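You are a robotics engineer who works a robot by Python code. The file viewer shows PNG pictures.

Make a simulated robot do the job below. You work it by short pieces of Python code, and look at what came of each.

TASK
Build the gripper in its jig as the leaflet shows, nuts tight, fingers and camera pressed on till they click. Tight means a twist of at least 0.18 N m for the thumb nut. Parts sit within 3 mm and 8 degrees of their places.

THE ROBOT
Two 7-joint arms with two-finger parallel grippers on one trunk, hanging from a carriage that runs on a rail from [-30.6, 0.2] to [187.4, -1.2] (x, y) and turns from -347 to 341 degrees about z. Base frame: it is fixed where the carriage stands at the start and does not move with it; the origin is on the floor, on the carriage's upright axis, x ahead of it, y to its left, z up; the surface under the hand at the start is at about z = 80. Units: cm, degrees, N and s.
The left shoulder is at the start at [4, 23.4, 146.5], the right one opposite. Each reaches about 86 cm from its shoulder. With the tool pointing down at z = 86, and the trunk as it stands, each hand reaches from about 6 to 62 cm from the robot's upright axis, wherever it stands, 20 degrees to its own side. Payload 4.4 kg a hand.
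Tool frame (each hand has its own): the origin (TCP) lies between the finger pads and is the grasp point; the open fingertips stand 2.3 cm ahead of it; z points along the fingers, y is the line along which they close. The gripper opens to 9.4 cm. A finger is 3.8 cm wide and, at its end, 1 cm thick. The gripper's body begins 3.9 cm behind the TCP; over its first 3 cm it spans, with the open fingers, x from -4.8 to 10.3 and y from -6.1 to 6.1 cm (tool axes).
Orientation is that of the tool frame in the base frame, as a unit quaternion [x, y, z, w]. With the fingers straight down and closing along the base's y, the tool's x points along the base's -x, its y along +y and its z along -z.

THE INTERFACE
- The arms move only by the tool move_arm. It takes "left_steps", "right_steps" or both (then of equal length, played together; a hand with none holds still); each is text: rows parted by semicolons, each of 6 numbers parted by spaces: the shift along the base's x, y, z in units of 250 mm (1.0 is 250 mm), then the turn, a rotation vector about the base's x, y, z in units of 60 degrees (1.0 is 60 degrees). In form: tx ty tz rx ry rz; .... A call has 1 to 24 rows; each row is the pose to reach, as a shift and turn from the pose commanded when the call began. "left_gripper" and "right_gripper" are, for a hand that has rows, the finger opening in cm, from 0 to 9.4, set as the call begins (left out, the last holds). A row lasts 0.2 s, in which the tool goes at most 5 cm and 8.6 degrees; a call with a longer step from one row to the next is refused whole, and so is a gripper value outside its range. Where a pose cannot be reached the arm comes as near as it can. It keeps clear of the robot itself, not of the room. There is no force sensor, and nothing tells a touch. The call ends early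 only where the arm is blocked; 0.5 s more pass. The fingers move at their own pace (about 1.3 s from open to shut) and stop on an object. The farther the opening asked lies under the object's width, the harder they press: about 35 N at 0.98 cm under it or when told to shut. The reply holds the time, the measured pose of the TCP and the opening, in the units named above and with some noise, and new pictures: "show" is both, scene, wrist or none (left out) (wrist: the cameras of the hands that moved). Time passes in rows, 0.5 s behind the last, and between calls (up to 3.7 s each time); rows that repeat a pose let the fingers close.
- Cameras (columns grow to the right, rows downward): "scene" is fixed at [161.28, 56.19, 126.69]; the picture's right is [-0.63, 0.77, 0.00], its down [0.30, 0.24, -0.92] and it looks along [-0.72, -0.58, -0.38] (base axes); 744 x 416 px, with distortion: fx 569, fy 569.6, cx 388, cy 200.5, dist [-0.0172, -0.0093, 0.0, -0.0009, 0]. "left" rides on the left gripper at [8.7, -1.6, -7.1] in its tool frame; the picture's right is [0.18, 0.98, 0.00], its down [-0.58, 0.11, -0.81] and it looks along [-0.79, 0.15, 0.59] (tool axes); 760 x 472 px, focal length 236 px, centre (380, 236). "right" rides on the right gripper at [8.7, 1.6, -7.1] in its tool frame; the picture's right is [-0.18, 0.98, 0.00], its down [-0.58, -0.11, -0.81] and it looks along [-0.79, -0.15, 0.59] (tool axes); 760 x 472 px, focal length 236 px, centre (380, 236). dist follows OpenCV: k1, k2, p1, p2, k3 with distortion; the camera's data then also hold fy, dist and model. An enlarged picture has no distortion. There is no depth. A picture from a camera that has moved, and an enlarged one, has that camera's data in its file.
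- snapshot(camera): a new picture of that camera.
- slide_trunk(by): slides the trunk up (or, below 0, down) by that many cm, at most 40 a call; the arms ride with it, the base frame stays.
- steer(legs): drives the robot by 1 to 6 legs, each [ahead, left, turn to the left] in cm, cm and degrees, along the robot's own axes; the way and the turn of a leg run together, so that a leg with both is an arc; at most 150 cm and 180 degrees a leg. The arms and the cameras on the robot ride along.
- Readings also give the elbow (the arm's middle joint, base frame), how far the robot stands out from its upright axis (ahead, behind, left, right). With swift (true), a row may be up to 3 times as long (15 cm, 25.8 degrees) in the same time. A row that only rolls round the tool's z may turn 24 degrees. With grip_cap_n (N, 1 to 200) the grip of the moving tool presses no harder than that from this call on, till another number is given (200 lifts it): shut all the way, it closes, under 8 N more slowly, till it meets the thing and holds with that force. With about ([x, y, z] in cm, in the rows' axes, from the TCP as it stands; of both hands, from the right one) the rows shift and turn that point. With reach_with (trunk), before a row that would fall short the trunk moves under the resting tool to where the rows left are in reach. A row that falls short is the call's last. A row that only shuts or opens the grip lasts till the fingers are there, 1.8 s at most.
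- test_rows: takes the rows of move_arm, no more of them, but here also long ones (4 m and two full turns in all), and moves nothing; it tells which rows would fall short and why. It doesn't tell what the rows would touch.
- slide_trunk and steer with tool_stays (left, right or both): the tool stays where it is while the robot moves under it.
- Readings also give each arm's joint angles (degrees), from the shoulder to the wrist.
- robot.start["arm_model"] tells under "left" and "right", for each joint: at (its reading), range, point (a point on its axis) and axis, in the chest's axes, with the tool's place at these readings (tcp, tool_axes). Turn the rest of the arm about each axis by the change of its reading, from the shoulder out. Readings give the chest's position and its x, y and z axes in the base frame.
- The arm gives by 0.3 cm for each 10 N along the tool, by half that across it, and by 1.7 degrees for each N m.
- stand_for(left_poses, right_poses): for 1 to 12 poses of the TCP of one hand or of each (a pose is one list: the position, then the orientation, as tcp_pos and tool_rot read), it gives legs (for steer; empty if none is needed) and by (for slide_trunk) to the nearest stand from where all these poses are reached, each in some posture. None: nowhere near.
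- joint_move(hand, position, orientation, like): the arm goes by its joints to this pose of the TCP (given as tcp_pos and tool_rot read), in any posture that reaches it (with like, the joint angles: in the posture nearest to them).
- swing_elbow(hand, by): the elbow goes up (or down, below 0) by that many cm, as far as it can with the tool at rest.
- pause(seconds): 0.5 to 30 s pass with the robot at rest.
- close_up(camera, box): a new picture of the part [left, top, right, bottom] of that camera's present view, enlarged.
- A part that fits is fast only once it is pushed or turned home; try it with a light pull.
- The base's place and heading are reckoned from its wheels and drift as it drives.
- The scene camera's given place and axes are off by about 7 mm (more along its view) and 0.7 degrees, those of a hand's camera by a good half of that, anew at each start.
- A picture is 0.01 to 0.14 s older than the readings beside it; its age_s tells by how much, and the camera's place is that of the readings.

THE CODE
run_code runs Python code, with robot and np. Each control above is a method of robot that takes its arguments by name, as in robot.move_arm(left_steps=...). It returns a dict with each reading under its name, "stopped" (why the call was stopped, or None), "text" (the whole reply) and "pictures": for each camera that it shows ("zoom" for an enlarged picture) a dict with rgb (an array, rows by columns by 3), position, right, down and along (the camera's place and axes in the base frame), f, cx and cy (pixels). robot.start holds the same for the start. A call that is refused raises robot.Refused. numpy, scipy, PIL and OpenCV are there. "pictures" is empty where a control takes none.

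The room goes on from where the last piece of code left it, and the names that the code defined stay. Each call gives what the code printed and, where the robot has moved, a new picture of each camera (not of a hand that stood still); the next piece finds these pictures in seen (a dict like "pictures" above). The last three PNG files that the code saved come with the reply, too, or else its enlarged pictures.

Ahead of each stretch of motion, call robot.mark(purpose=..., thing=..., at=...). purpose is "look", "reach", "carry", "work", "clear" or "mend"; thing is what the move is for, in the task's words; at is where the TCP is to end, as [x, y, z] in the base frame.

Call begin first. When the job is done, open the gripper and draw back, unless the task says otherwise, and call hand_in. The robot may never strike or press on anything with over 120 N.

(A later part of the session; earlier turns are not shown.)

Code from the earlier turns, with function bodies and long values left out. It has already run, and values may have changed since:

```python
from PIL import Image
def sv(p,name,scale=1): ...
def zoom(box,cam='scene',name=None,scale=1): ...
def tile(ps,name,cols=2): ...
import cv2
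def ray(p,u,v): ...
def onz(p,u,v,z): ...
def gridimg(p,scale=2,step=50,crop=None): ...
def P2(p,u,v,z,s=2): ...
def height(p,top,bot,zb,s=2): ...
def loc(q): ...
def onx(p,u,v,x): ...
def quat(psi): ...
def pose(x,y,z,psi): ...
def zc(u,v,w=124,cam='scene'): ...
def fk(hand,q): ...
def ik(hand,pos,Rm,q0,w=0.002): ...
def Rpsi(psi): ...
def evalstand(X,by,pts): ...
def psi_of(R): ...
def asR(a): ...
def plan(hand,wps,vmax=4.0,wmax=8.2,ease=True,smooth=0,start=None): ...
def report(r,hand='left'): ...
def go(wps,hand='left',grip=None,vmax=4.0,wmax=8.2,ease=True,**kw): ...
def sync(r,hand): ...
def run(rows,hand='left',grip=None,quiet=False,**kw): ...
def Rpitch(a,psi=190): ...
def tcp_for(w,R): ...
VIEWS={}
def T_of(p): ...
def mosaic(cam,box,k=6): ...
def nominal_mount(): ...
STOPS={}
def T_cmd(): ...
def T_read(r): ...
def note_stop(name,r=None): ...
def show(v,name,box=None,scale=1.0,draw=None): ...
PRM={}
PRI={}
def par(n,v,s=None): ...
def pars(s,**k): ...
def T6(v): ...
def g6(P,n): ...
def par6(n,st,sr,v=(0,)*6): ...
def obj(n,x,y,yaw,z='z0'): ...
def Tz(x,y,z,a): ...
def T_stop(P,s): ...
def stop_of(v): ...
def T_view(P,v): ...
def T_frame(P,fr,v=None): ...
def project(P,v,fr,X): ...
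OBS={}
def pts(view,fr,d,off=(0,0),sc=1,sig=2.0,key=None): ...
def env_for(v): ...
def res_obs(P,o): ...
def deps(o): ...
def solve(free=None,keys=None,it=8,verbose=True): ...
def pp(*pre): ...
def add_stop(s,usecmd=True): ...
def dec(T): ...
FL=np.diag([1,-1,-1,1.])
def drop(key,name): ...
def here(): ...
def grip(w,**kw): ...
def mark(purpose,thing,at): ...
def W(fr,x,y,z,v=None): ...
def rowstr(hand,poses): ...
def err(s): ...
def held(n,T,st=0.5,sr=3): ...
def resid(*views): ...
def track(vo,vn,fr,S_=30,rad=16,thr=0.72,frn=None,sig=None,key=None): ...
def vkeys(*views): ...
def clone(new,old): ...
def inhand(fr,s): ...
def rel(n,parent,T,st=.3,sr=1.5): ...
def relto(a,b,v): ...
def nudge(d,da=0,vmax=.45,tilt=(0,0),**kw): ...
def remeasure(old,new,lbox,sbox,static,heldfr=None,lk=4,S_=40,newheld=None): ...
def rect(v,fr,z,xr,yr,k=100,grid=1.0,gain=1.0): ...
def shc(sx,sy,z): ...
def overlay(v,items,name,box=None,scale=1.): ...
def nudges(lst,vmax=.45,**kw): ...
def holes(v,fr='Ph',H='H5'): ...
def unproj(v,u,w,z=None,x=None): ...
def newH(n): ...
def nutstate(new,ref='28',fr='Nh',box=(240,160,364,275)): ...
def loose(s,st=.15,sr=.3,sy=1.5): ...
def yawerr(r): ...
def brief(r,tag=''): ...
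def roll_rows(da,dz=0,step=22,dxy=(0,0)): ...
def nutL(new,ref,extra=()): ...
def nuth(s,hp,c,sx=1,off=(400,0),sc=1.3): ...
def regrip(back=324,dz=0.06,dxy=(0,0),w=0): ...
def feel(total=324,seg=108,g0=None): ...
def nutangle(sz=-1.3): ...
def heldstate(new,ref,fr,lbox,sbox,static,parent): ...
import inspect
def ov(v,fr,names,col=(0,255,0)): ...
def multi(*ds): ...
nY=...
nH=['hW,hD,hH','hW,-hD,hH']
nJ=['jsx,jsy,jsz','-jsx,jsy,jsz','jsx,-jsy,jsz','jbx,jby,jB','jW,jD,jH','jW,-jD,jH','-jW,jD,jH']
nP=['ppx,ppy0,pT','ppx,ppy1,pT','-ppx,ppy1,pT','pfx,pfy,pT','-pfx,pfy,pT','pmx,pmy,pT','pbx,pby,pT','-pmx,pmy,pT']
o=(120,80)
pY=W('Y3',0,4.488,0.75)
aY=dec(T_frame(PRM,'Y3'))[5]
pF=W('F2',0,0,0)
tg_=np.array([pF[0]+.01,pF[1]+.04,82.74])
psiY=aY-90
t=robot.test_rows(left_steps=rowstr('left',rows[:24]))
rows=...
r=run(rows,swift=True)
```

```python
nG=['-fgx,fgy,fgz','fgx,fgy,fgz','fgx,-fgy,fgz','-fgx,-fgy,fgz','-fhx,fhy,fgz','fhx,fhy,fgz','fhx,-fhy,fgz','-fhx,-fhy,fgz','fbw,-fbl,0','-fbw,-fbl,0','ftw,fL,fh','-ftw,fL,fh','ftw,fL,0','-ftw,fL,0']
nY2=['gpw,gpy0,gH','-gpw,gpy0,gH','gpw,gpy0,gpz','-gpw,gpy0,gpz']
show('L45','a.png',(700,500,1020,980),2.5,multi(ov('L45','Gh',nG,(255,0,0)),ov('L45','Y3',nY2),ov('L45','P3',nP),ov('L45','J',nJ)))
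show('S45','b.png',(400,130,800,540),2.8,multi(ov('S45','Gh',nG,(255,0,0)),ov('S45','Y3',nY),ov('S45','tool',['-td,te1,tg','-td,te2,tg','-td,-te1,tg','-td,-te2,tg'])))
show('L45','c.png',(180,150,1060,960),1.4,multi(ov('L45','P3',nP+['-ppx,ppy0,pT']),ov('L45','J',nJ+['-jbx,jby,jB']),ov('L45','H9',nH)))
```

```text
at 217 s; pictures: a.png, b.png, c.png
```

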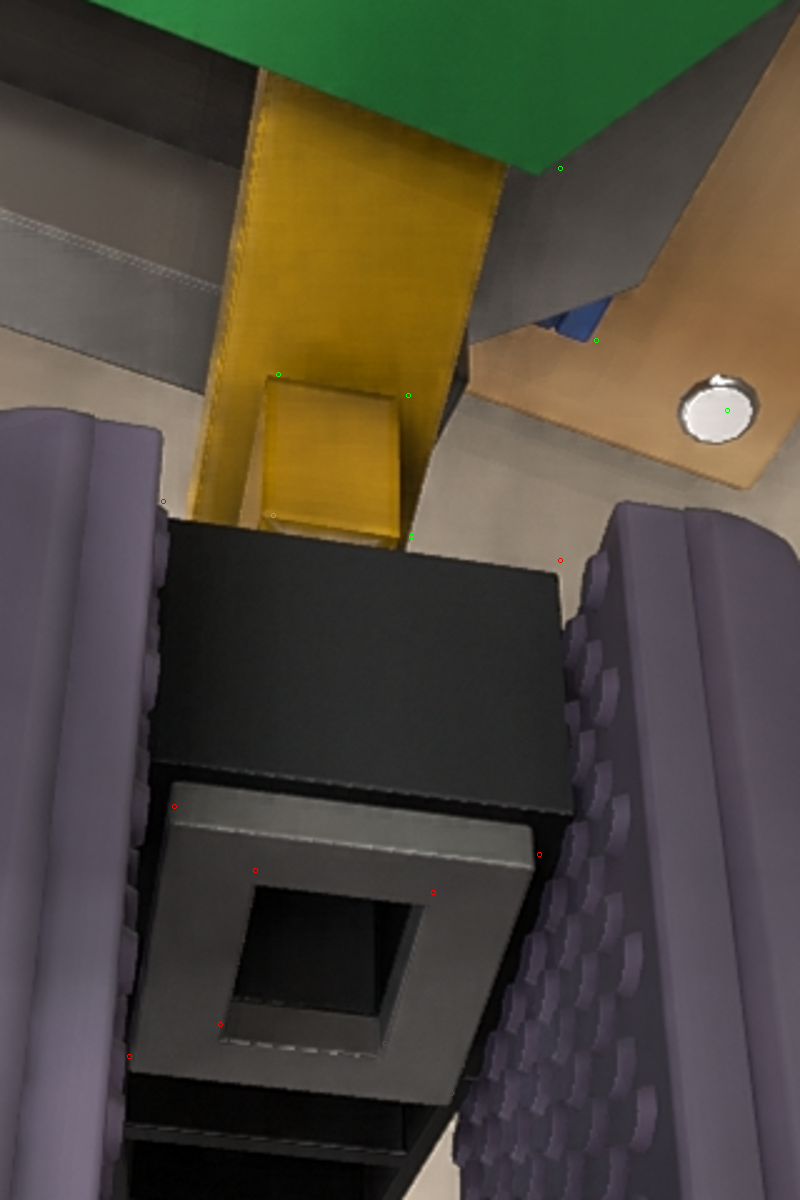

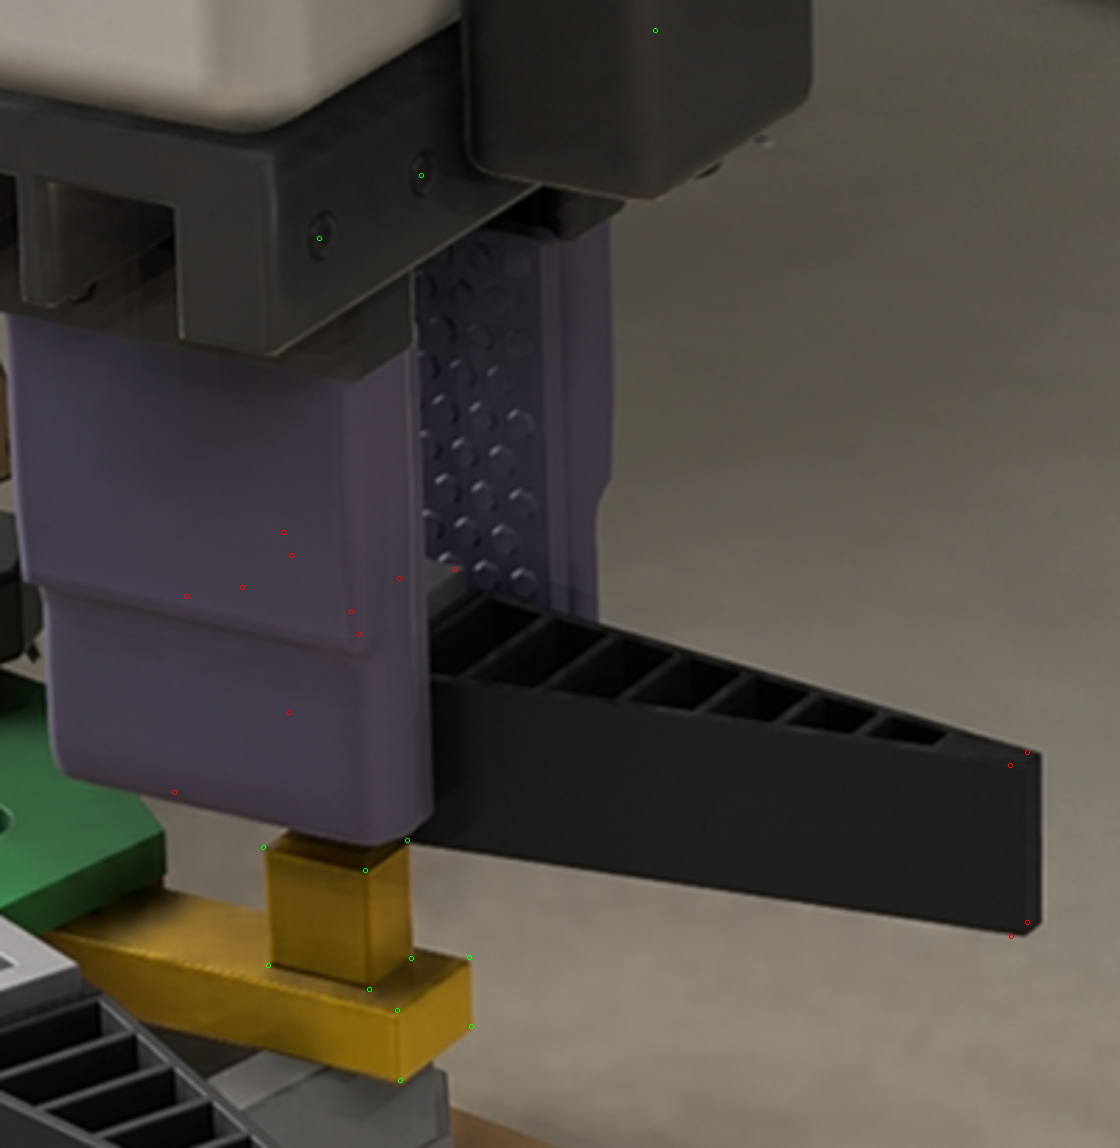

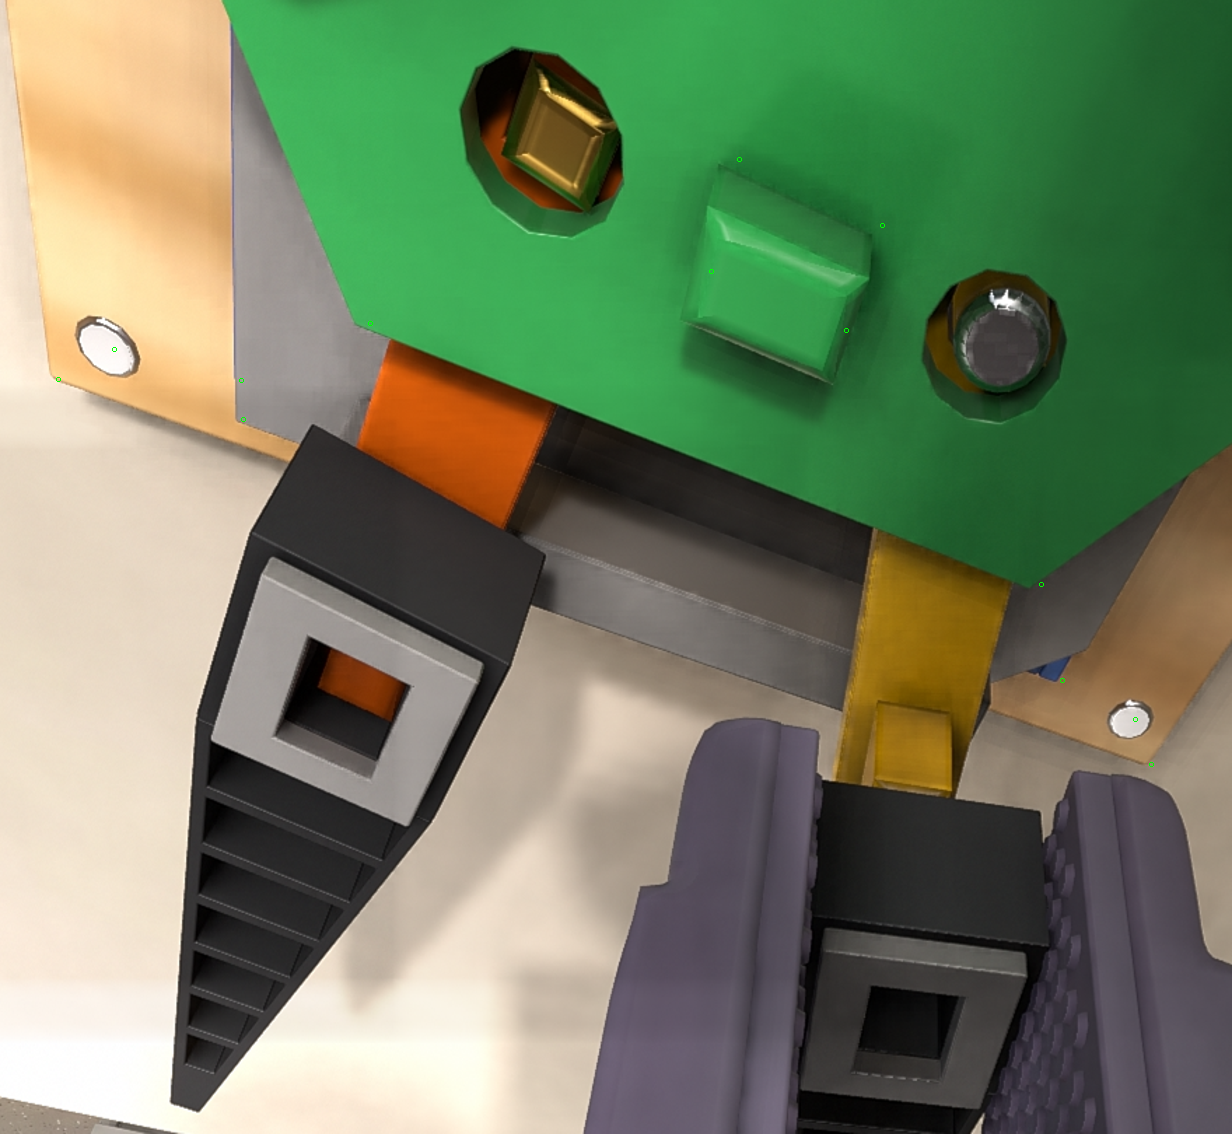

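```python
o=(700,500)
pts('L45','Gh',{'fgx,-fgy,fgz':(169,823),'-fgx,-fgy,fgz':(534,868),'-fgx,fgy,fgz':(450,1105),'fgx,fgy,fgz':(129,1070),'fhx,-fhy,fgz':(254,885),'-fhx,-fhy,fgz':(428,906),'-fhx,fhy,fgz':(383,1057),'fhx,fhy,fgz':(219,1039),'-fbw,-fbl,0':(558,574),'-fbw,-fbl,fh':(574,815)},off=o,sc=2.5,sig=1.5)
pts('L45','Y3',{'gpw,gpy0,gH':(267,376),'-gpw,gpy0,gH':(397,398),'gpw,gpy0,gpz':(261,515),'-gpw,gpy0,gpz':(399,537)},off=o,sc=2.5,sig=1.5)
o=(400,130)
pts('S45','Gh',{'-ftw,fL,fh':(1042,752),'ftw,fL,fh':(1025,765),'-ftw,fL,0':(1041,922),'ftw,fL,0':(1025,936),'-fgx,fgy,fgz':(466,566)},off=o,sc=2.8,sig=1.2)
OBS[('S45','Gh','p')]; 
pts('S45','Gh',{'-ftw,fL,fh':(1042,752),'ftw,fL,fh':(1025,765),'-ftw,fL,0':(1041,922),'ftw,fL,0':(1025,936)},off=o,sc=2.8,sig=1.2)
pts('S45','tool',{'-td,-te2,tg':(320,236),'-td,-te1,tg':(422,174)},off=o,sc=2.8,sig=1.2)
pts('S45','Y3',{'gw,gL,gH':(398,1011),'-gw,gL,gH':(470,958),'gw,gL,0':(400,1081),'-gw,gL,0':(472,1026),'gpw,gpy0,gH':(270,964),'gpw,gpy1,gH':(370,987),'-gpw,gpy1,gH':(412,957)},off=o,sc=2.8,sig=1.2)
o=(180,150)
pts('L45','J',{'jsx,jsy,jsz':(107,347),'-jsx,jsy,jsz':(1130,719),'jbx,jby,jB':(50,376),'-jbx,jby,jB':(1147,764),'-jW,jD,jH':(1057,681)},off=o,sc=1.4,sig=1.8)
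pts('L45','P3',{'pfx,pfy,pT':(354,324),'-pfx,pfy,pT':(1029,588),'ppx,ppy0,pT':(720,165),'-ppx,ppy0,pT':(872,234)},off=o,sc=1.4,sig=1.8)
# first finger in place
TO=np.linalg.inv(T_frame(PRM,'H8'))@T_frame(PRM,'O3'); rel('O4','H9',TO,.03,2); PRI['O4_3']=(0,.2); PRI['O4_4']=(0,.2)
rel('FA','O4',Tz(0,4.488,.76,0),.1,1)
pts('L45','FA',{'fgx,-fgy,fgz':(261,574),'-fgx,-fgy,fgz':(478,681),'-fgx,fgy,fgz':(409,827),'fgx,fgy,fgz':(212,738),'fhx,-fhy,fgz':(308,636),'-fhx,-fhy,fgz':(412,686),'-fhx,fhy,fgz':(373,778),'fhx,fhy,fgz':(275,735),'fbw,-fbl,0':(312,425),'-fbw,-fbl,0':(546,555),'ftw,fL,fh':(171,1104),'-ftw,fL,fh':(197,1112)},off=o,sc=1.4,sig=1.8)
pts('SJ44','FA',{'fgx,-fgy,fgz':(609,428),'-fgx,-fgy,fgz':(744,382),'-fgx,fgy,fgz':(842,441),'fgx,fgy,fgz':(704,490),'fhx,-fhy,fgz':(660,423),'-fhx,-fhy,fgz':(727,403),'-fhx,fhy,fgz':(786,442),'fhx,fhy,fgz':(720,465),'fbw,-fbl,0':(597,591),'fbw,fbl,0':(702,664),'ftw,fL,fh':(1114,716),'-ftw,fL,fh':(1141,707),'ftw,fL,0':(1117,870),'-ftw,fL,0':(1143,859)},off=(120,80),sc=2.4,sig=1.2)
pts('SJ44','O4',{'gw,gL,0':(741,719)},off=(120,80),sc=2.4,sig=1.2)
solve(free=['st45','Gh','H9','Y3','P3','FA','O4'],keys=vkeys('L45','S45','SJ44')); err('45'); inhand('Gh','45')
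d=relto('Y3','Gh','L45'); relto('O4','FA','L45'); relto('H9','FA','L45'); relto('H9','P3','L45')
```

```text
SJ44 Y3 p rms 0.35 med 0.28 []
SJ44 H9 p rms 0.26 med 0.08 []
SJ44 P3 p rms 0.37 med 0.27 []
L45 Gh p rms 0.53 med 0.56 []
L45 Y3 p rms 0.37 med 0.19 []
S45 Gh p rms 0.15 med 0.12 []
S45 tool p rms 0.49 med 0.37 []
S45 Y3 p rms 0.32 med 0.11 []
L45 J p rms 0.33 med 0.29 []
L45 P3 p rms 1.92 med 1.28 []
L45 FA p rms 1.04 med 0.76 []
SJ44 FA p rms 0.59 med 0.34 []
SJ44 O4 p rms 0.21 med 0.18 []
45 true [99.582 -4.179 89.865] psi -78.58 true-cmd [-0.071 -0.101  0.015] [ 0.09 -0.03  0.39]
Gh in hand [-0.079 -0.003 -2.687 -0.322 -0.279 90.405]
Gh in Y3 [-0.09   4.483  2.784 -0.353  0.106  0.765]
FA in O4 [ 0.011  4.448  0.807 -0.152  0.612 -0.574]
FA in H9 [  2.646   3.993   4.403  -0.14   -0.084 -12.149]
P3 in H9 [ 0.056  0.014  4.467 -0.001  0.016 -0.172]
at 217 s; pictures: none, as the robot has not moved
```

```python
r=nudges([((.13,.03,-.3),-.7),((.13,.03,-1.45),-.7)],vmax=.35); brief(r)
d=heldstate('46','45','Gh',(170,0,590,330),(262,150,400,290),['J','P3','FA'],'Y3')
show('S46','b.png',(400,200,800,560),2.5)
```

```text
t 218.2 left tcp [99.77 -4.04 88.47] psi -79.3 err [-0.01  0.01  0.07] rot [0.   0.   0.38] gap 2.1 q [76.7, -0.4, -130.7, 104.3, 62.8, -56.2, -141.3] chest z 134.4 
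 t 218.2 tcp [99.77, -4.04, 88.47] dz 0.07 psi_cmd -79.7 yawerr 0.38 gap 2.1 j7 -141.3
46 read [-0.013  0.008  0.07 ] [0.   0.   0.38]
46 cam [-0.147  0.001 -0.105] [-0.09 -0.05  0.44]
track L45 L46 J 3 of 5
track L45 L46 P3 4 of 4
track L45 L46 FA 12 of 12
track L45 L46 Gh 10 of 10
track S45 S46 tool 2 of 2
track S45 S46 Gh 4 of 4
46 true [99.707 -4.098 88.399] psi -79.26 true-cmd [-0.077 -0.049 -0.001] [-0.02 -0.04  0.41]
slip in hand [-0.    0.   -0.   -0.07 -0.    0.02]
Gh46 in Y3 [ 0.045  4.534  1.315 -0.536  0.118  0.107]
at 218 s; pictures: scene, left, b.png
```

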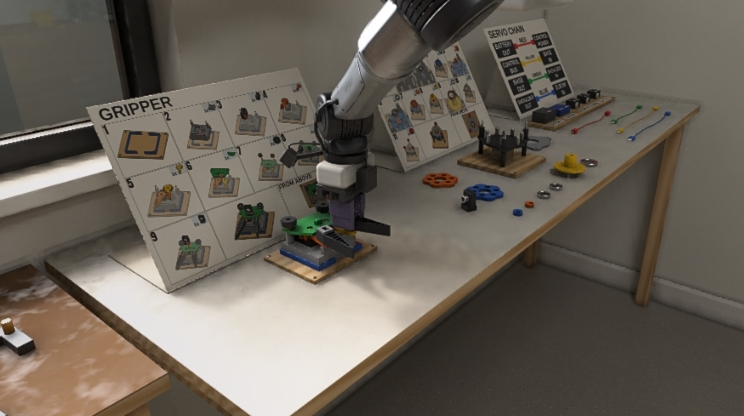

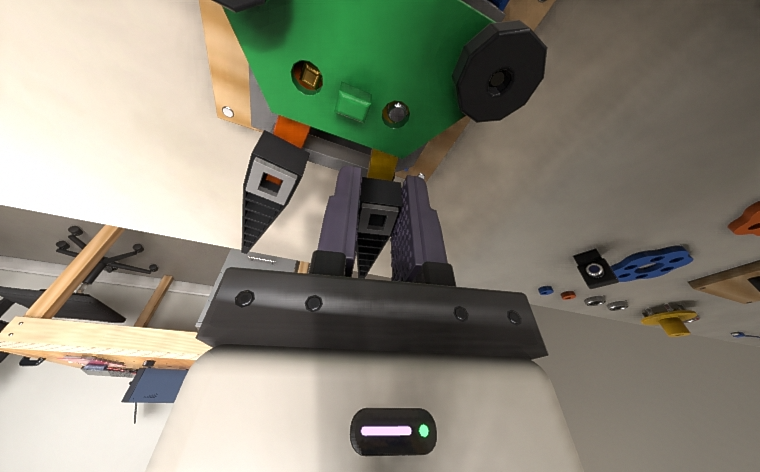

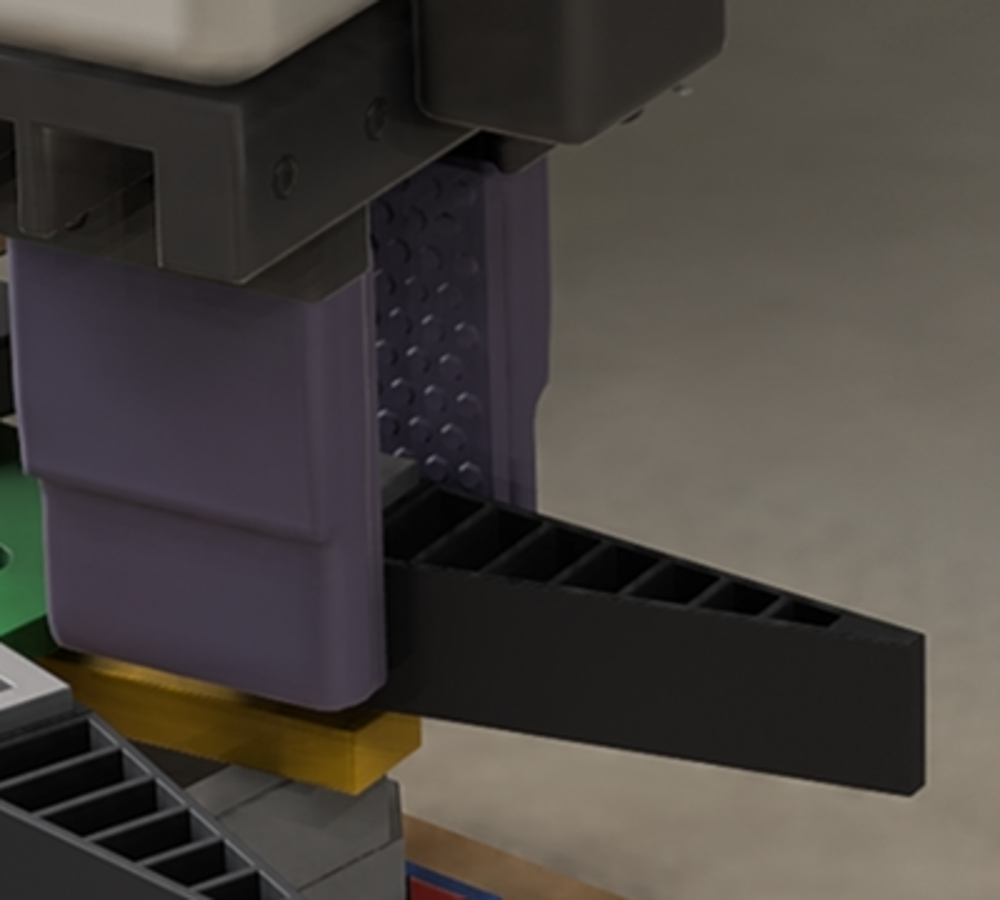

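```python
p,R=here()
mark('work','second finger: press onto its peg till it clicks',p+[-.02,-.03,-1.45])
r=nudge((-.02,-.03,-1.45),vmax=.25); brief(r)
d=heldstate('47','45','Gh',(170,0,590,330),(262,150,400,290),['P3','FA'],'Y3')
show('S47','b.png',(100,280,800,700),1.6)
```

```text
t 219.6 left tcp [99.79 -4.26 87.88] psi -79.4 err [ 0.03 -0.18  0.93] rot [-0.09  0.07  0.22] gap 2.1 q [76.0, -0.7, -130.9, 103.2, 62.7, -55.7, -141.8] chest z 134.44 
 t 219.6 tcp [99.79, -4.26, 87.88] dz 0.93 psi_cmd -79.7 yawerr 0.22 gap 2.1 j7 -141.8
47 read [ 0.027 -0.182  0.93 ] [-0.09  0.07  0.22]
47 cam [ 0.011 -0.069  0.851] [-0.13 -0.    0.35]
track L45 L47 P3 4 of 4
track L45 L47 FA 12 of 12
track L45 L47 Gh 10 of 10
track S45 S47 tool 2 of 2
track S45 S47 Gh 4 of 4
47 true [99.782 -4.11  87.852] psi -79.32 true-cmd [ 0.018 -0.031  0.902] [-0.05  0.    0.35]
slip in hand [ 0.    0.    0.   -0.04  0.03 -0.01]
Gh47 in Y3 [ 0.114  4.506  0.77  -0.524  0.2    0.015]
at 220 s; pictures: scene, left, b.png
```

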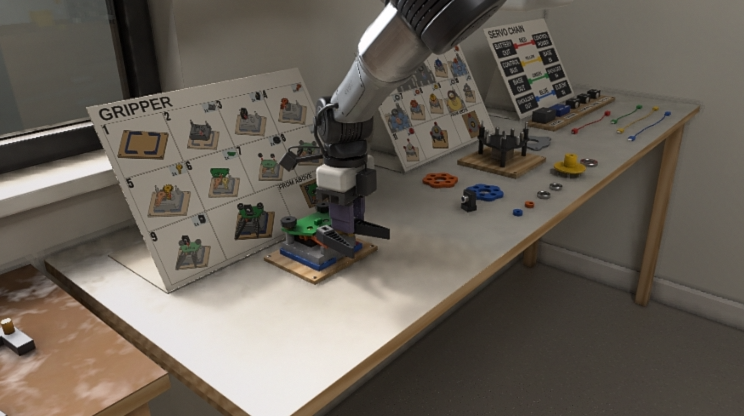

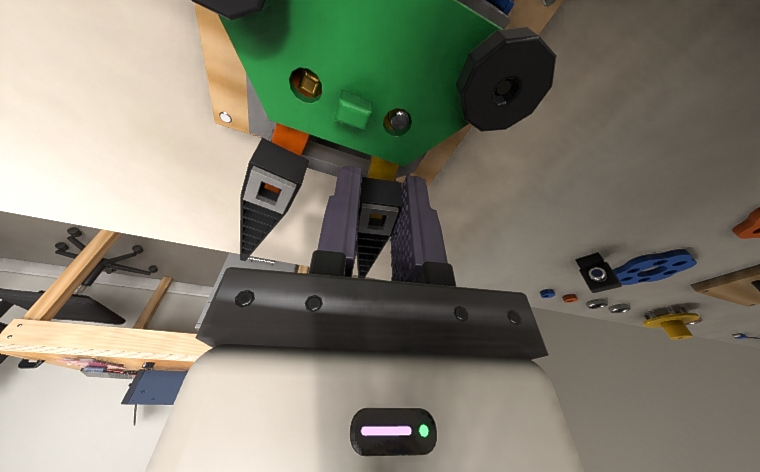

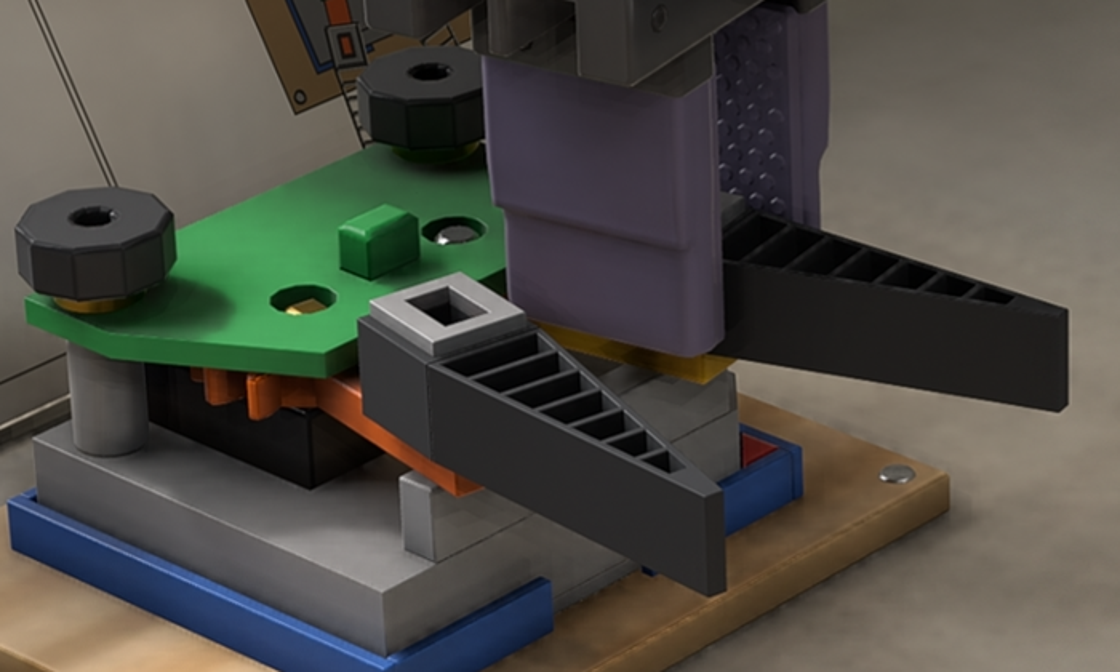

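```python
p,R=here()
mark('work','second finger: light pull to check the click',p+[0,0,1.22])
r=nudge((0,0,1.22),vmax=.45); brief(r)
d=heldstate('48','45','Gh',(170,0,590,330),(262,150,400,290),['J'],'Y3')
a=np.array(show('S47',None,(100,280,800,700),1.5)); b=np.array(show('S48',None,(100,280,800,700),1.5))
tile([dict(rgb=a),dict(rgb=b)],'a.png',1)
def shift(v0,v1,u,v,rad=10,S=18):
    A=VIEWS[v0]['rgb'].astype(np.float32);B=VIEWS[v1]['rgb'].astype(np.float32); u,v=int(u),int(v)
    m=cv2.matchTemplate(B[v-rad-S:v+rad+S+1,u-rad-S:u+rad+S+1],A[v-rad:v+rad+1,u-rad:u+rad+1],cv2.TM_CCOEFF_NORMED)
    j,i=np.unravel_index(m.argmax(),m.shape)
    try:
        di=(m[j,i-1]-m[j,i+1])/(2*(m[j,i-1]-2*m[j,i]+m[j,i+1])); dj=(m[j-1,i]-m[j+1,i])/(2*(m[j-1,i]-2*m[j,i]+m[j+1,i]))
    except IndexError: di=dj=0
    return round(i+di-S,1),round(j+dj-S,1),round(float(m.max()),2)
for n,(u,v) in dict(tip2=(1060,410),yellow=(704,382),orange=(458,494),tip1=(708,596),housing=(383,590),nutB=(92,216),screw=(896,474)).items(): print(n,shift('S47','S48',100+u/1.6,280+v/1.6))
```

```text
t 220.7 left tcp [99.89 -4.19 88.09] psi -79.3 err [ 0.13 -0.11 -0.08] rot [0.07 0.09 0.38] gap 2.1 q [76.3, -0.6, -130.9, 103.6, 62.8, -56.0, -141.5] chest z 134.38 
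 t 220.7 tcp [99.89, -4.19, 88.09] dz -0.08 psi_cmd -79.7 yawerr 0.38 gap 2.1 j7 -141.5
48 read [ 0.127 -0.112 -0.08 ] [0.07 0.09 0.38]
48 cam [-0.056 -0.084 -0.199] [ 0.01 -0.    0.39]
track L45 L48 J 3 of 5
track L45 L48 Gh 10 of 10
track S45 S48 tool 2 of 2
track S45 S48 Gh 4 of 4
48 true [99.788 -4.019 88.019] psi -79.68 true-cmd [ 0.025  0.059 -0.151] [ 0.1   0.19 -0.01]
slip in hand [ 0.01 -0.02  0.01 -0.18  0.01 -0.06]
Gh48 in Y3 [ 0.135  4.579  0.95  -0.493  0.328 -0.396]
tip2 (np.float64(0.7), np.float64(-4.5), 0.98)
yellow (np.float64(0.6), np.float64(-4.2), 0.99)
orange (np.float64(0.0), np.float64(-0.2), 1.0)
tip1 (np.float64(-0.3), np.float64(-0.3), 0.98)
housing (np.float64(-0.2), np.float64(-0.3), 0.99)
nutB (np.float64(-0.3), np.float64(-0.1), 1.0)
screw (np.float64(0.0), np.float64(-0.0), 0.99)
at 221 s; pictures: scene, a.png
```

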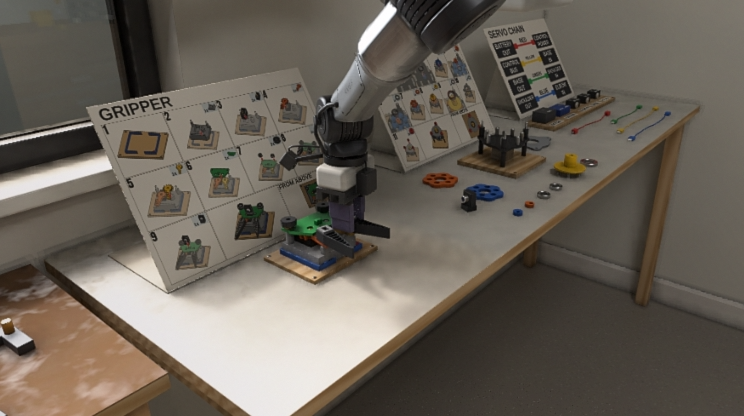

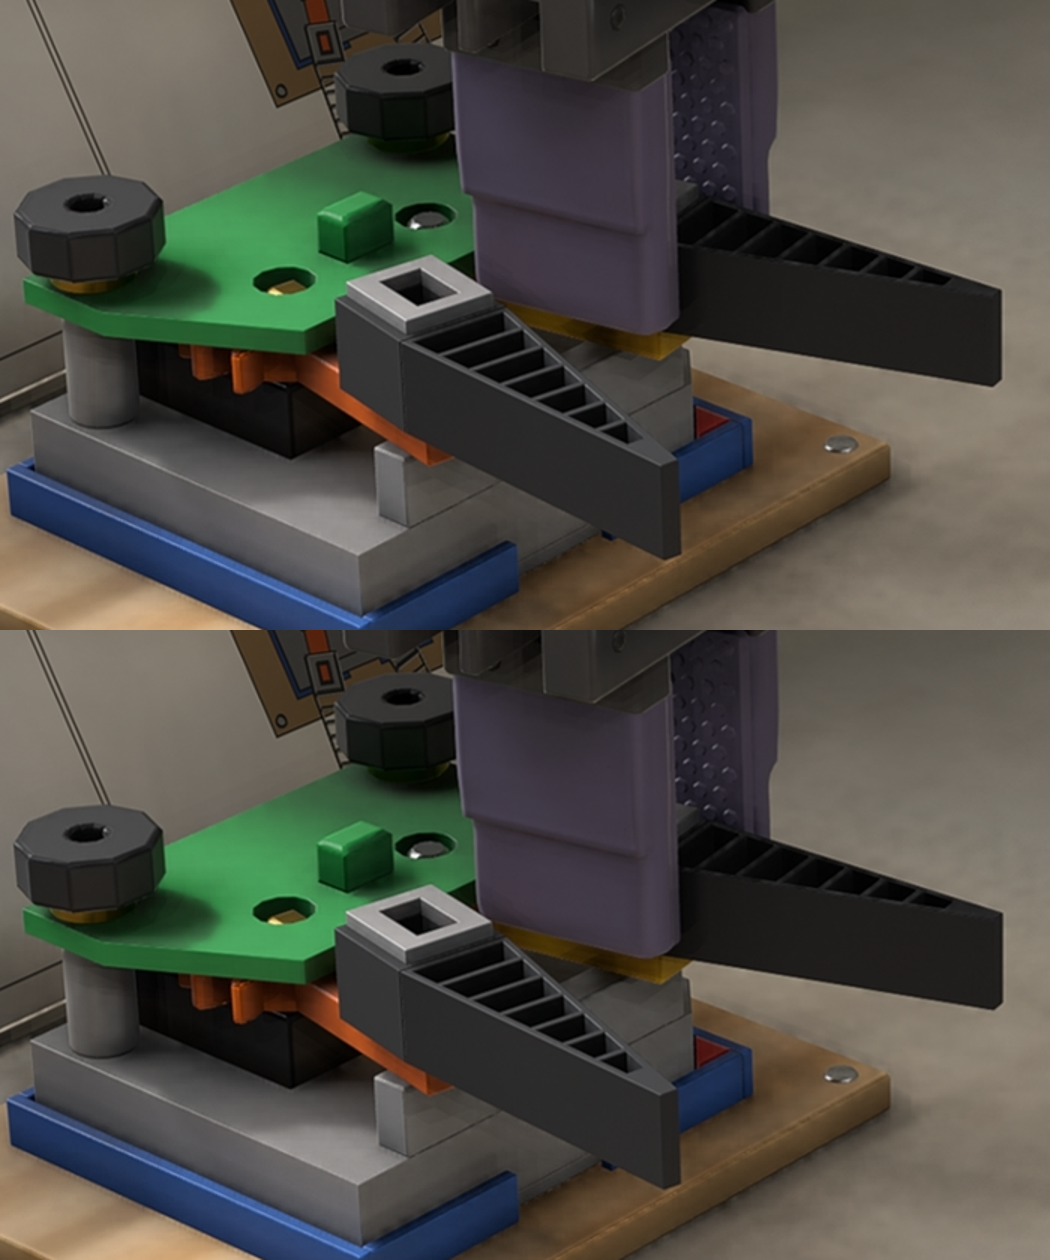

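```python
VIEWS['LC48']=mosaic('left',(545,235,650,305),6); VIEWS['LC48']['stop']='48'
VIEWS['SC48']=mosaic('scene',(440,175,500,222),6); VIEWS['SC48']['stop']='48'
nC=['cbx,cby,0','-cbx,cby,0','-cbx,-cby,0','cbx,-cby,0','cbx,cby,cbz','-cbx,cby,cbz','-cbx,-cby,cbz','cbx,-cby,cbz']
show('LC48','a.png',(200,80,540,400),3.2,ov('LC48','C0',nC))
show('SC48','b.png',(280,110,470,310),5,ov('SC48','C0',nC))
z=zoom([215,190,295,250],'scene'); Image.fromarray(z['rgb']).resize((z['rgb'].shape[1]*2,z['rgb'].shape[0]*2),Image.BICUBIC).save('c.png')
```

```text
at 221 s; pictures: a.png, b.png, c.png
```

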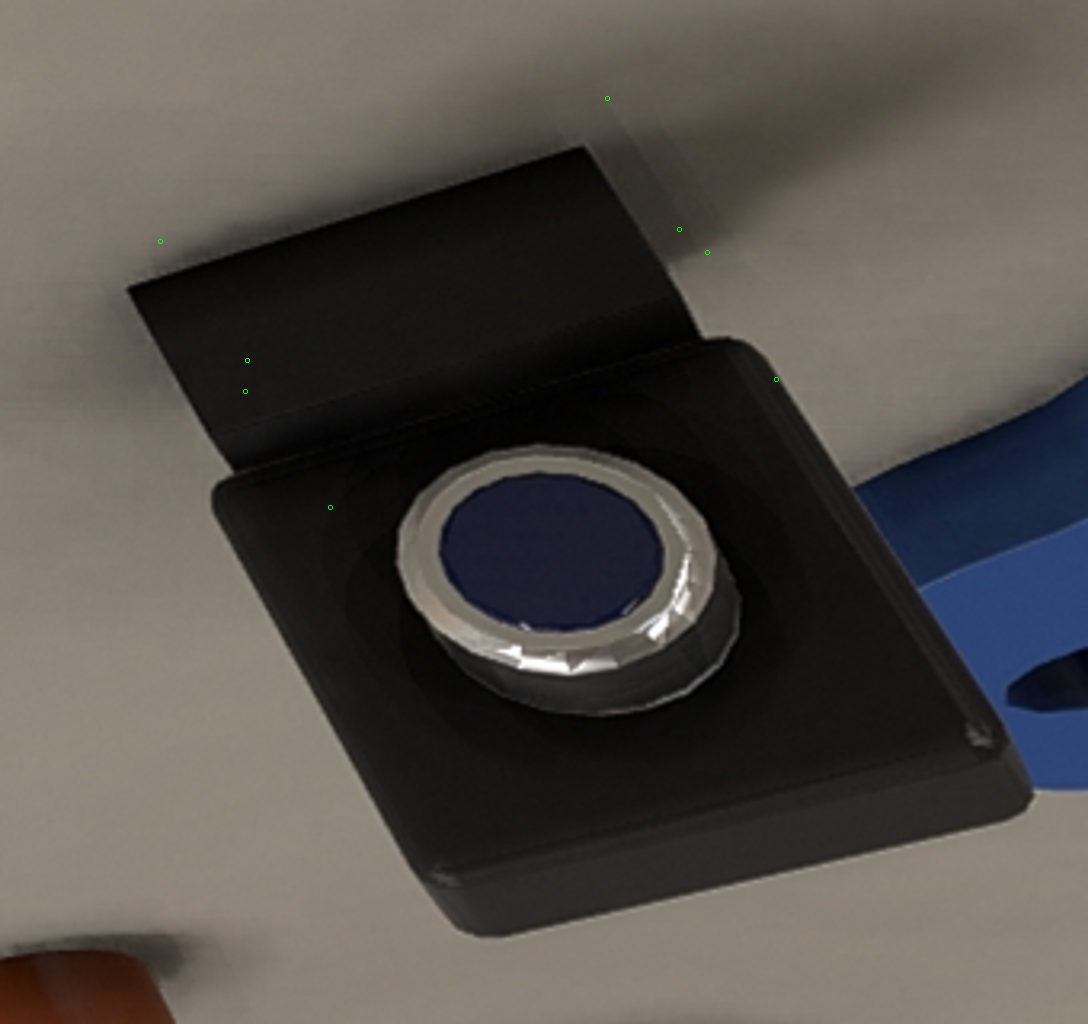

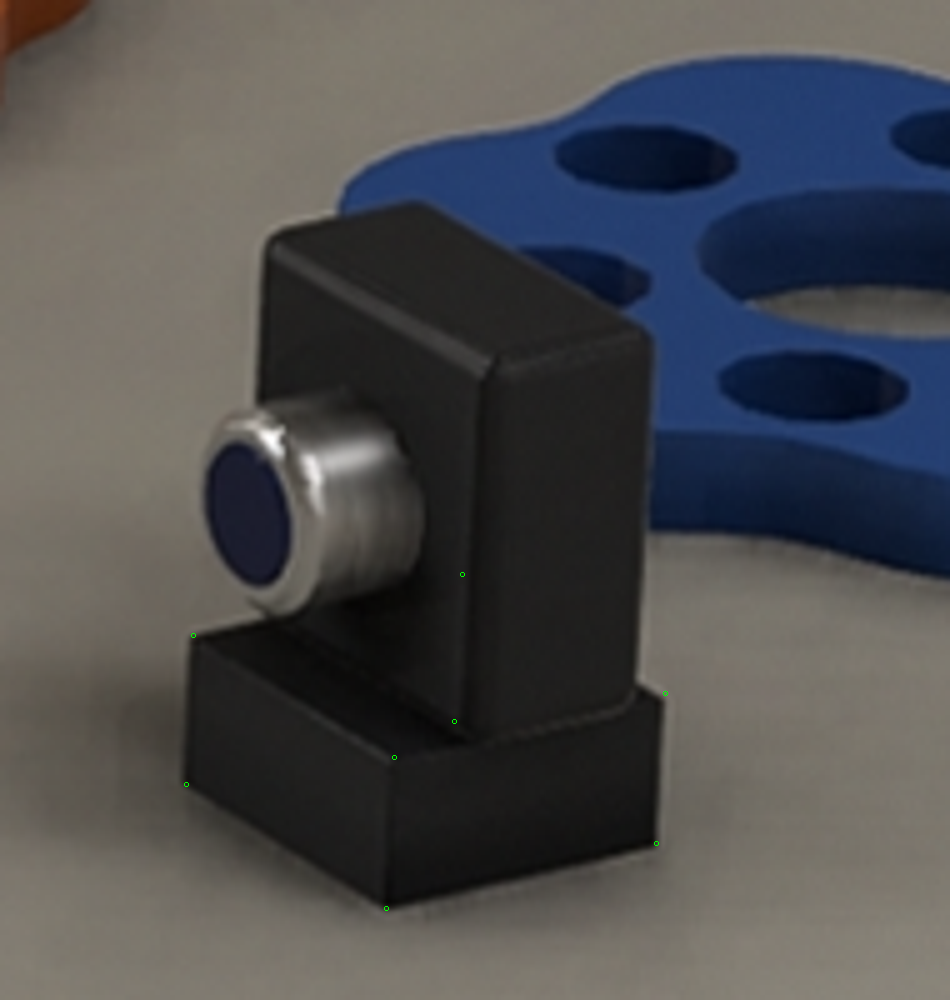

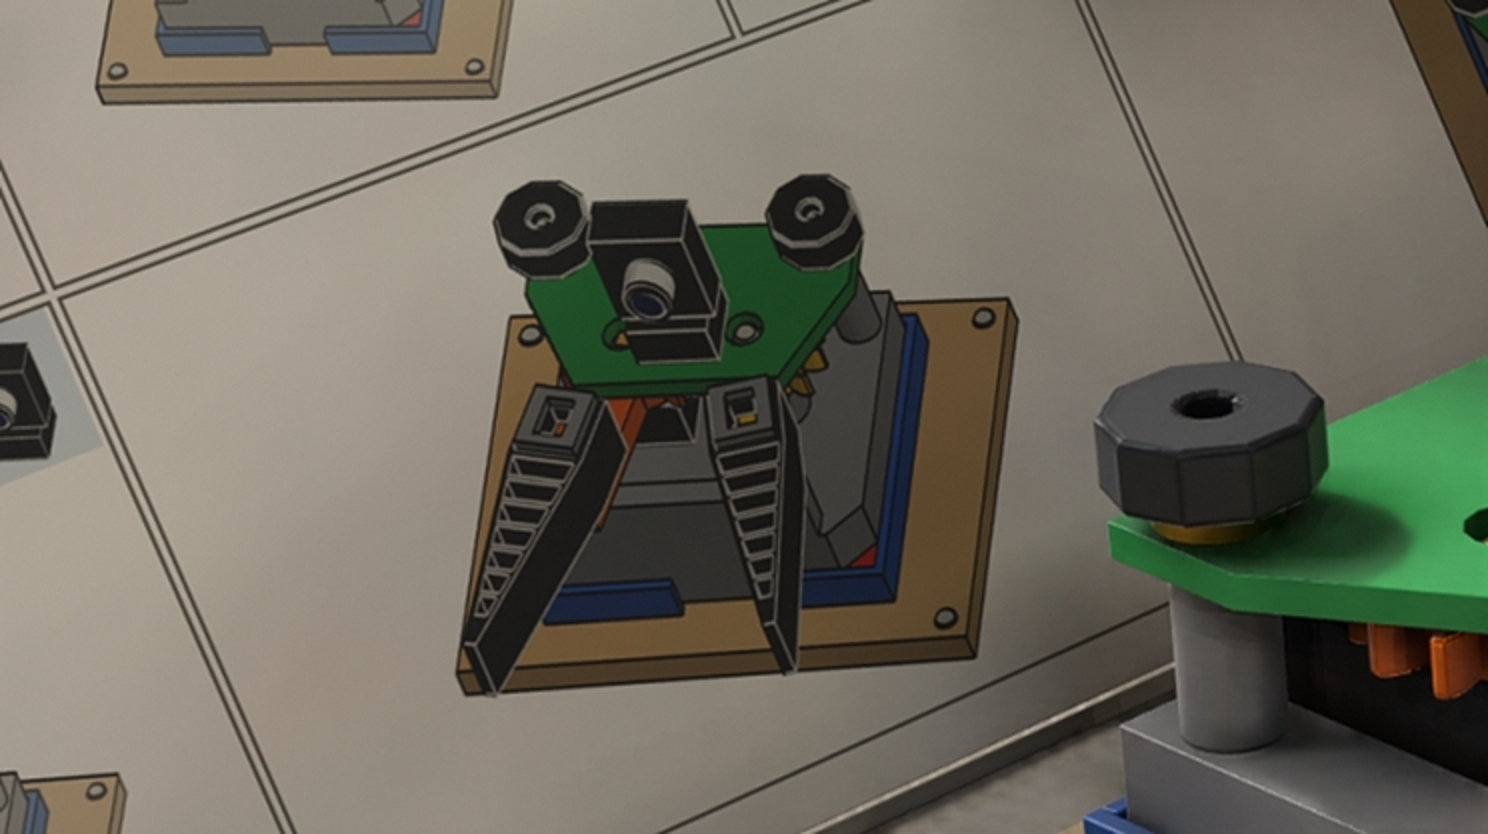

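```python
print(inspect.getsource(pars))
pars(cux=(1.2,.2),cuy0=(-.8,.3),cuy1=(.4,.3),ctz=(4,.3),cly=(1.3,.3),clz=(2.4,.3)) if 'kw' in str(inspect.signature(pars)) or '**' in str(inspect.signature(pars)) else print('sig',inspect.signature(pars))
```

```text
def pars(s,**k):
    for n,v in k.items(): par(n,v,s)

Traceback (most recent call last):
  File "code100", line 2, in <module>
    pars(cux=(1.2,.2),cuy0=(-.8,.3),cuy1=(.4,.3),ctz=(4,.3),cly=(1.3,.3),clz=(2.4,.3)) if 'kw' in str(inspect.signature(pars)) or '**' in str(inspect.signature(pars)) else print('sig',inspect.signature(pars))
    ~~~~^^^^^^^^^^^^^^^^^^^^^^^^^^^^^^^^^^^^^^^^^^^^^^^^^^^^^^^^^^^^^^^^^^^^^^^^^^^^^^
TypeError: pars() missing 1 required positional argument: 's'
at 221 s; pictures: none, as the robot has not moved
```

```python
pars(.3,cux=1.2,cuy0=-.8,cuy1=.4,ctz=4,cly=1.3,clz=2.4)
pts('SC48','C0',{'cbx,cby,0':(184,786),'-cbx,cby,0':(387,910),'-cbx,-cby,0':(657,844),'cbx,cby,cbz':(192,637),'-cbx,cby,cbz':(393,759),'-cbx,-cby,cbz':(665,695),'cux,cuy1,ctz':(264,237),'-cux,cuy1,ctz':(488,366),'-cux,cuy0,ctz':(657,326),'cux,cuy0,ctz':(420,195),'0,cly,clz':(247,513),'-cux,cuy1,cbz':(476,746)},off=(280,110),sc=5,sig=1.2)
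VIEWS['LC48']['stop']='48c'; STOPS['48c']=STOPS['48']; add_stop('48c'); loose('48c',.1,.3,.5)
pts('LC48','C0',{'-cbx,cby,0':(128,288),'cbx,cby,0':(585,146),'0,cly,clz':(552,551),'-cux,cuy1,ctz':(430,890),'cux,cuy1,ctz':(1006,742),'-cux,cuy1,cbz':(203,482),'cux,cuy1,cbz':(742,328)},off=(200,80),sc=3.2,sig=2)
solve(free=['st48c','C0','cux','cuy0','cuy1','ctz','cly','clz','cbx','cby','cbz'],keys=vkeys('LC48','SC48')+[('S22','C0','p')]); err('48c')
print({k:round(float(PRM[k]),3) for k in ['cux','cuy0','cuy1','ctz','cly','clz','cbx','cby','cbz']},dec(T_frame(PRM,'C0')))
pC=W('C0',0,0,0); psiC=dec(T_frame(PRM,'C0'))[5]+90
p,R=here()
rows=plan('left',[((98,-3,92.3),-74),((76,.5,91),-28),((pC[0],pC[1],88.5),psiC),((pC[0],pC[1],86.8),psiC),((pC[0],pC[1],84.1),psiC)],vmax=4,start=(np.array([p[0],p[1],91.3]),R))
print(robot.test_rows(left_steps=rowstr('left',[(np.array([p[0],p[1],91.3]),R)]+rows))['text'])
```

```text
SC48 C0 p rms 0.57 med 0.24 []
LC48 C0 p rms 1.02 med 0.73 []
S22 C0 p rms 0.45 med 0.44 []
48c true [99.784 -4.144 88.032] psi -79.40 true-cmd [ 0.021 -0.065 -0.138] [-0.01 -0.2   0.26]
{'cux': 1.344, 'cuy0': -0.724, 'cuy1': 0.566, 'ctz': 3.847, 'cly': 1.525, 'clz': 2.488, 'cbx': 1.173, 'cby': 1.093, 'cbz': 1.105} [  70.304    1.237   79.988   -0.      -0.    -113.063]
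every row is in reach
at 221 s; pictures: scene
```

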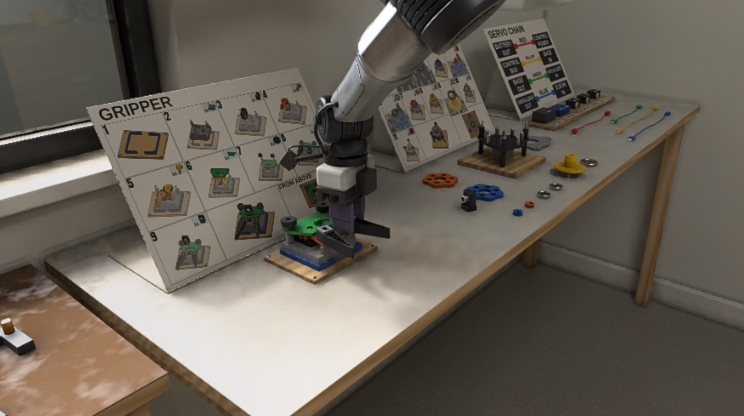

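```python
p,R=here()
mark('work','second finger: ease the pull',[p[0],p[1],87.85])
r=go([((p[0],p[1],87.85),R)],vmax=.4); brief(r)
mark('clear','second finger',[p[0],p[1],91.3])
r=grip(3.0); brief(r)
r=go([((p[0],p[1],91.3),R)],vmax=2.0,ease=False)
mark('reach','camera',[pC[0],pC[1],84.1])
r=go([((97.5,-3.5,92.3),-75),((76,.5,91),-28),((pC[0],pC[1],88.5),psiC),((pC[0],pC[1],86.7),psiC)],grip=4.1,vmax=4.0); brief(r)
note_stop('49'); add_stop('49')
VIEWS['L49']=mosaic('left',(290,110,470,300),6); VIEWS['S49']=mosaic('scene',(415,120,535,225),6)
VIEWS['SJ49']=mosaic('scene',(262,185,400,290),6); VIEWS['SJ49']['stop']='49'
nC2=nC+['cux,cuy1,ctz','-cux,cuy1,ctz','-cux,cuy0,ctz','cux,cuy0,ctz','0,cly,clz']
show('L49','a.png',scale=1,draw=ov('L49','C0',nC2)); show('S49','b.png',scale=1.5,draw=ov('S49','C0',nC2)); show('SJ49','c.png',scale=1.5)
```

```text
t 221.3 left tcp [99.84 -4.18 87.93] psi -79.3 err [ 0.08 -0.1   0.08] rot [0.   0.   0.38] gap 2.1 q [76.1, -0.6, -131.0, 103.4, 62.6, -55.9, -141.6] chest z 134.41 
 t 221.3 tcp [99.84, -4.18, 87.93] dz 0.08 psi_cmd -79.7 yawerr 0.38 gap 2.1 j7 -141.6
t 222.0 left tcp [99.65 -4.2  87.9 ] psi -79.3 err [-0.11 -0.12  0.05] rot [0.   0.   0.38] gap 3.01 q [76.1, -0.7, -131.0, 103.3, 62.6, -55.8, -141.6] chest z 134.4 
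 t 222.0 tcp [99.65, -4.2, 87.9] dz 0.05 psi_cmd -79.7 yawerr 0.38 gap 3.01 j7 -141.6
t 223.0 left tcp [99.76 -4.17 91.26] psi -79.3 err [-0.   -0.09 -0.04] rot [0.   0.   0.38] gap 3.01 q [79.8, 0.2, -128.9, 107.9, 64.8, -57.7, -140.7] chest z 134.41 
t 225.5 left tcp [70.22  1.19 86.61] psi -23.0 err [-0.08 -0.05 -0.09] rot [ 0.09 -0.14  0.11] gap 4.12 q [40.3, 0.3, -136.5, 123.9, 26.4, -92.1, -58.2] chest z 134.69 
 t 225.5 tcp [70.22, 1.19, 86.61] dz -0.09 psi_cmd -23.1 yawerr 0.11 gap 4.12 j7 -58.2
49 read [-0.084 -0.047 -0.09 ] [ 0.09 -0.14  0.11]
49 cam [-0.146 -0.009 -0.223] [ 0.13 -0.24  0.13]
at 225 s; pictures: scene, left, a.png, b.png, c.png
```

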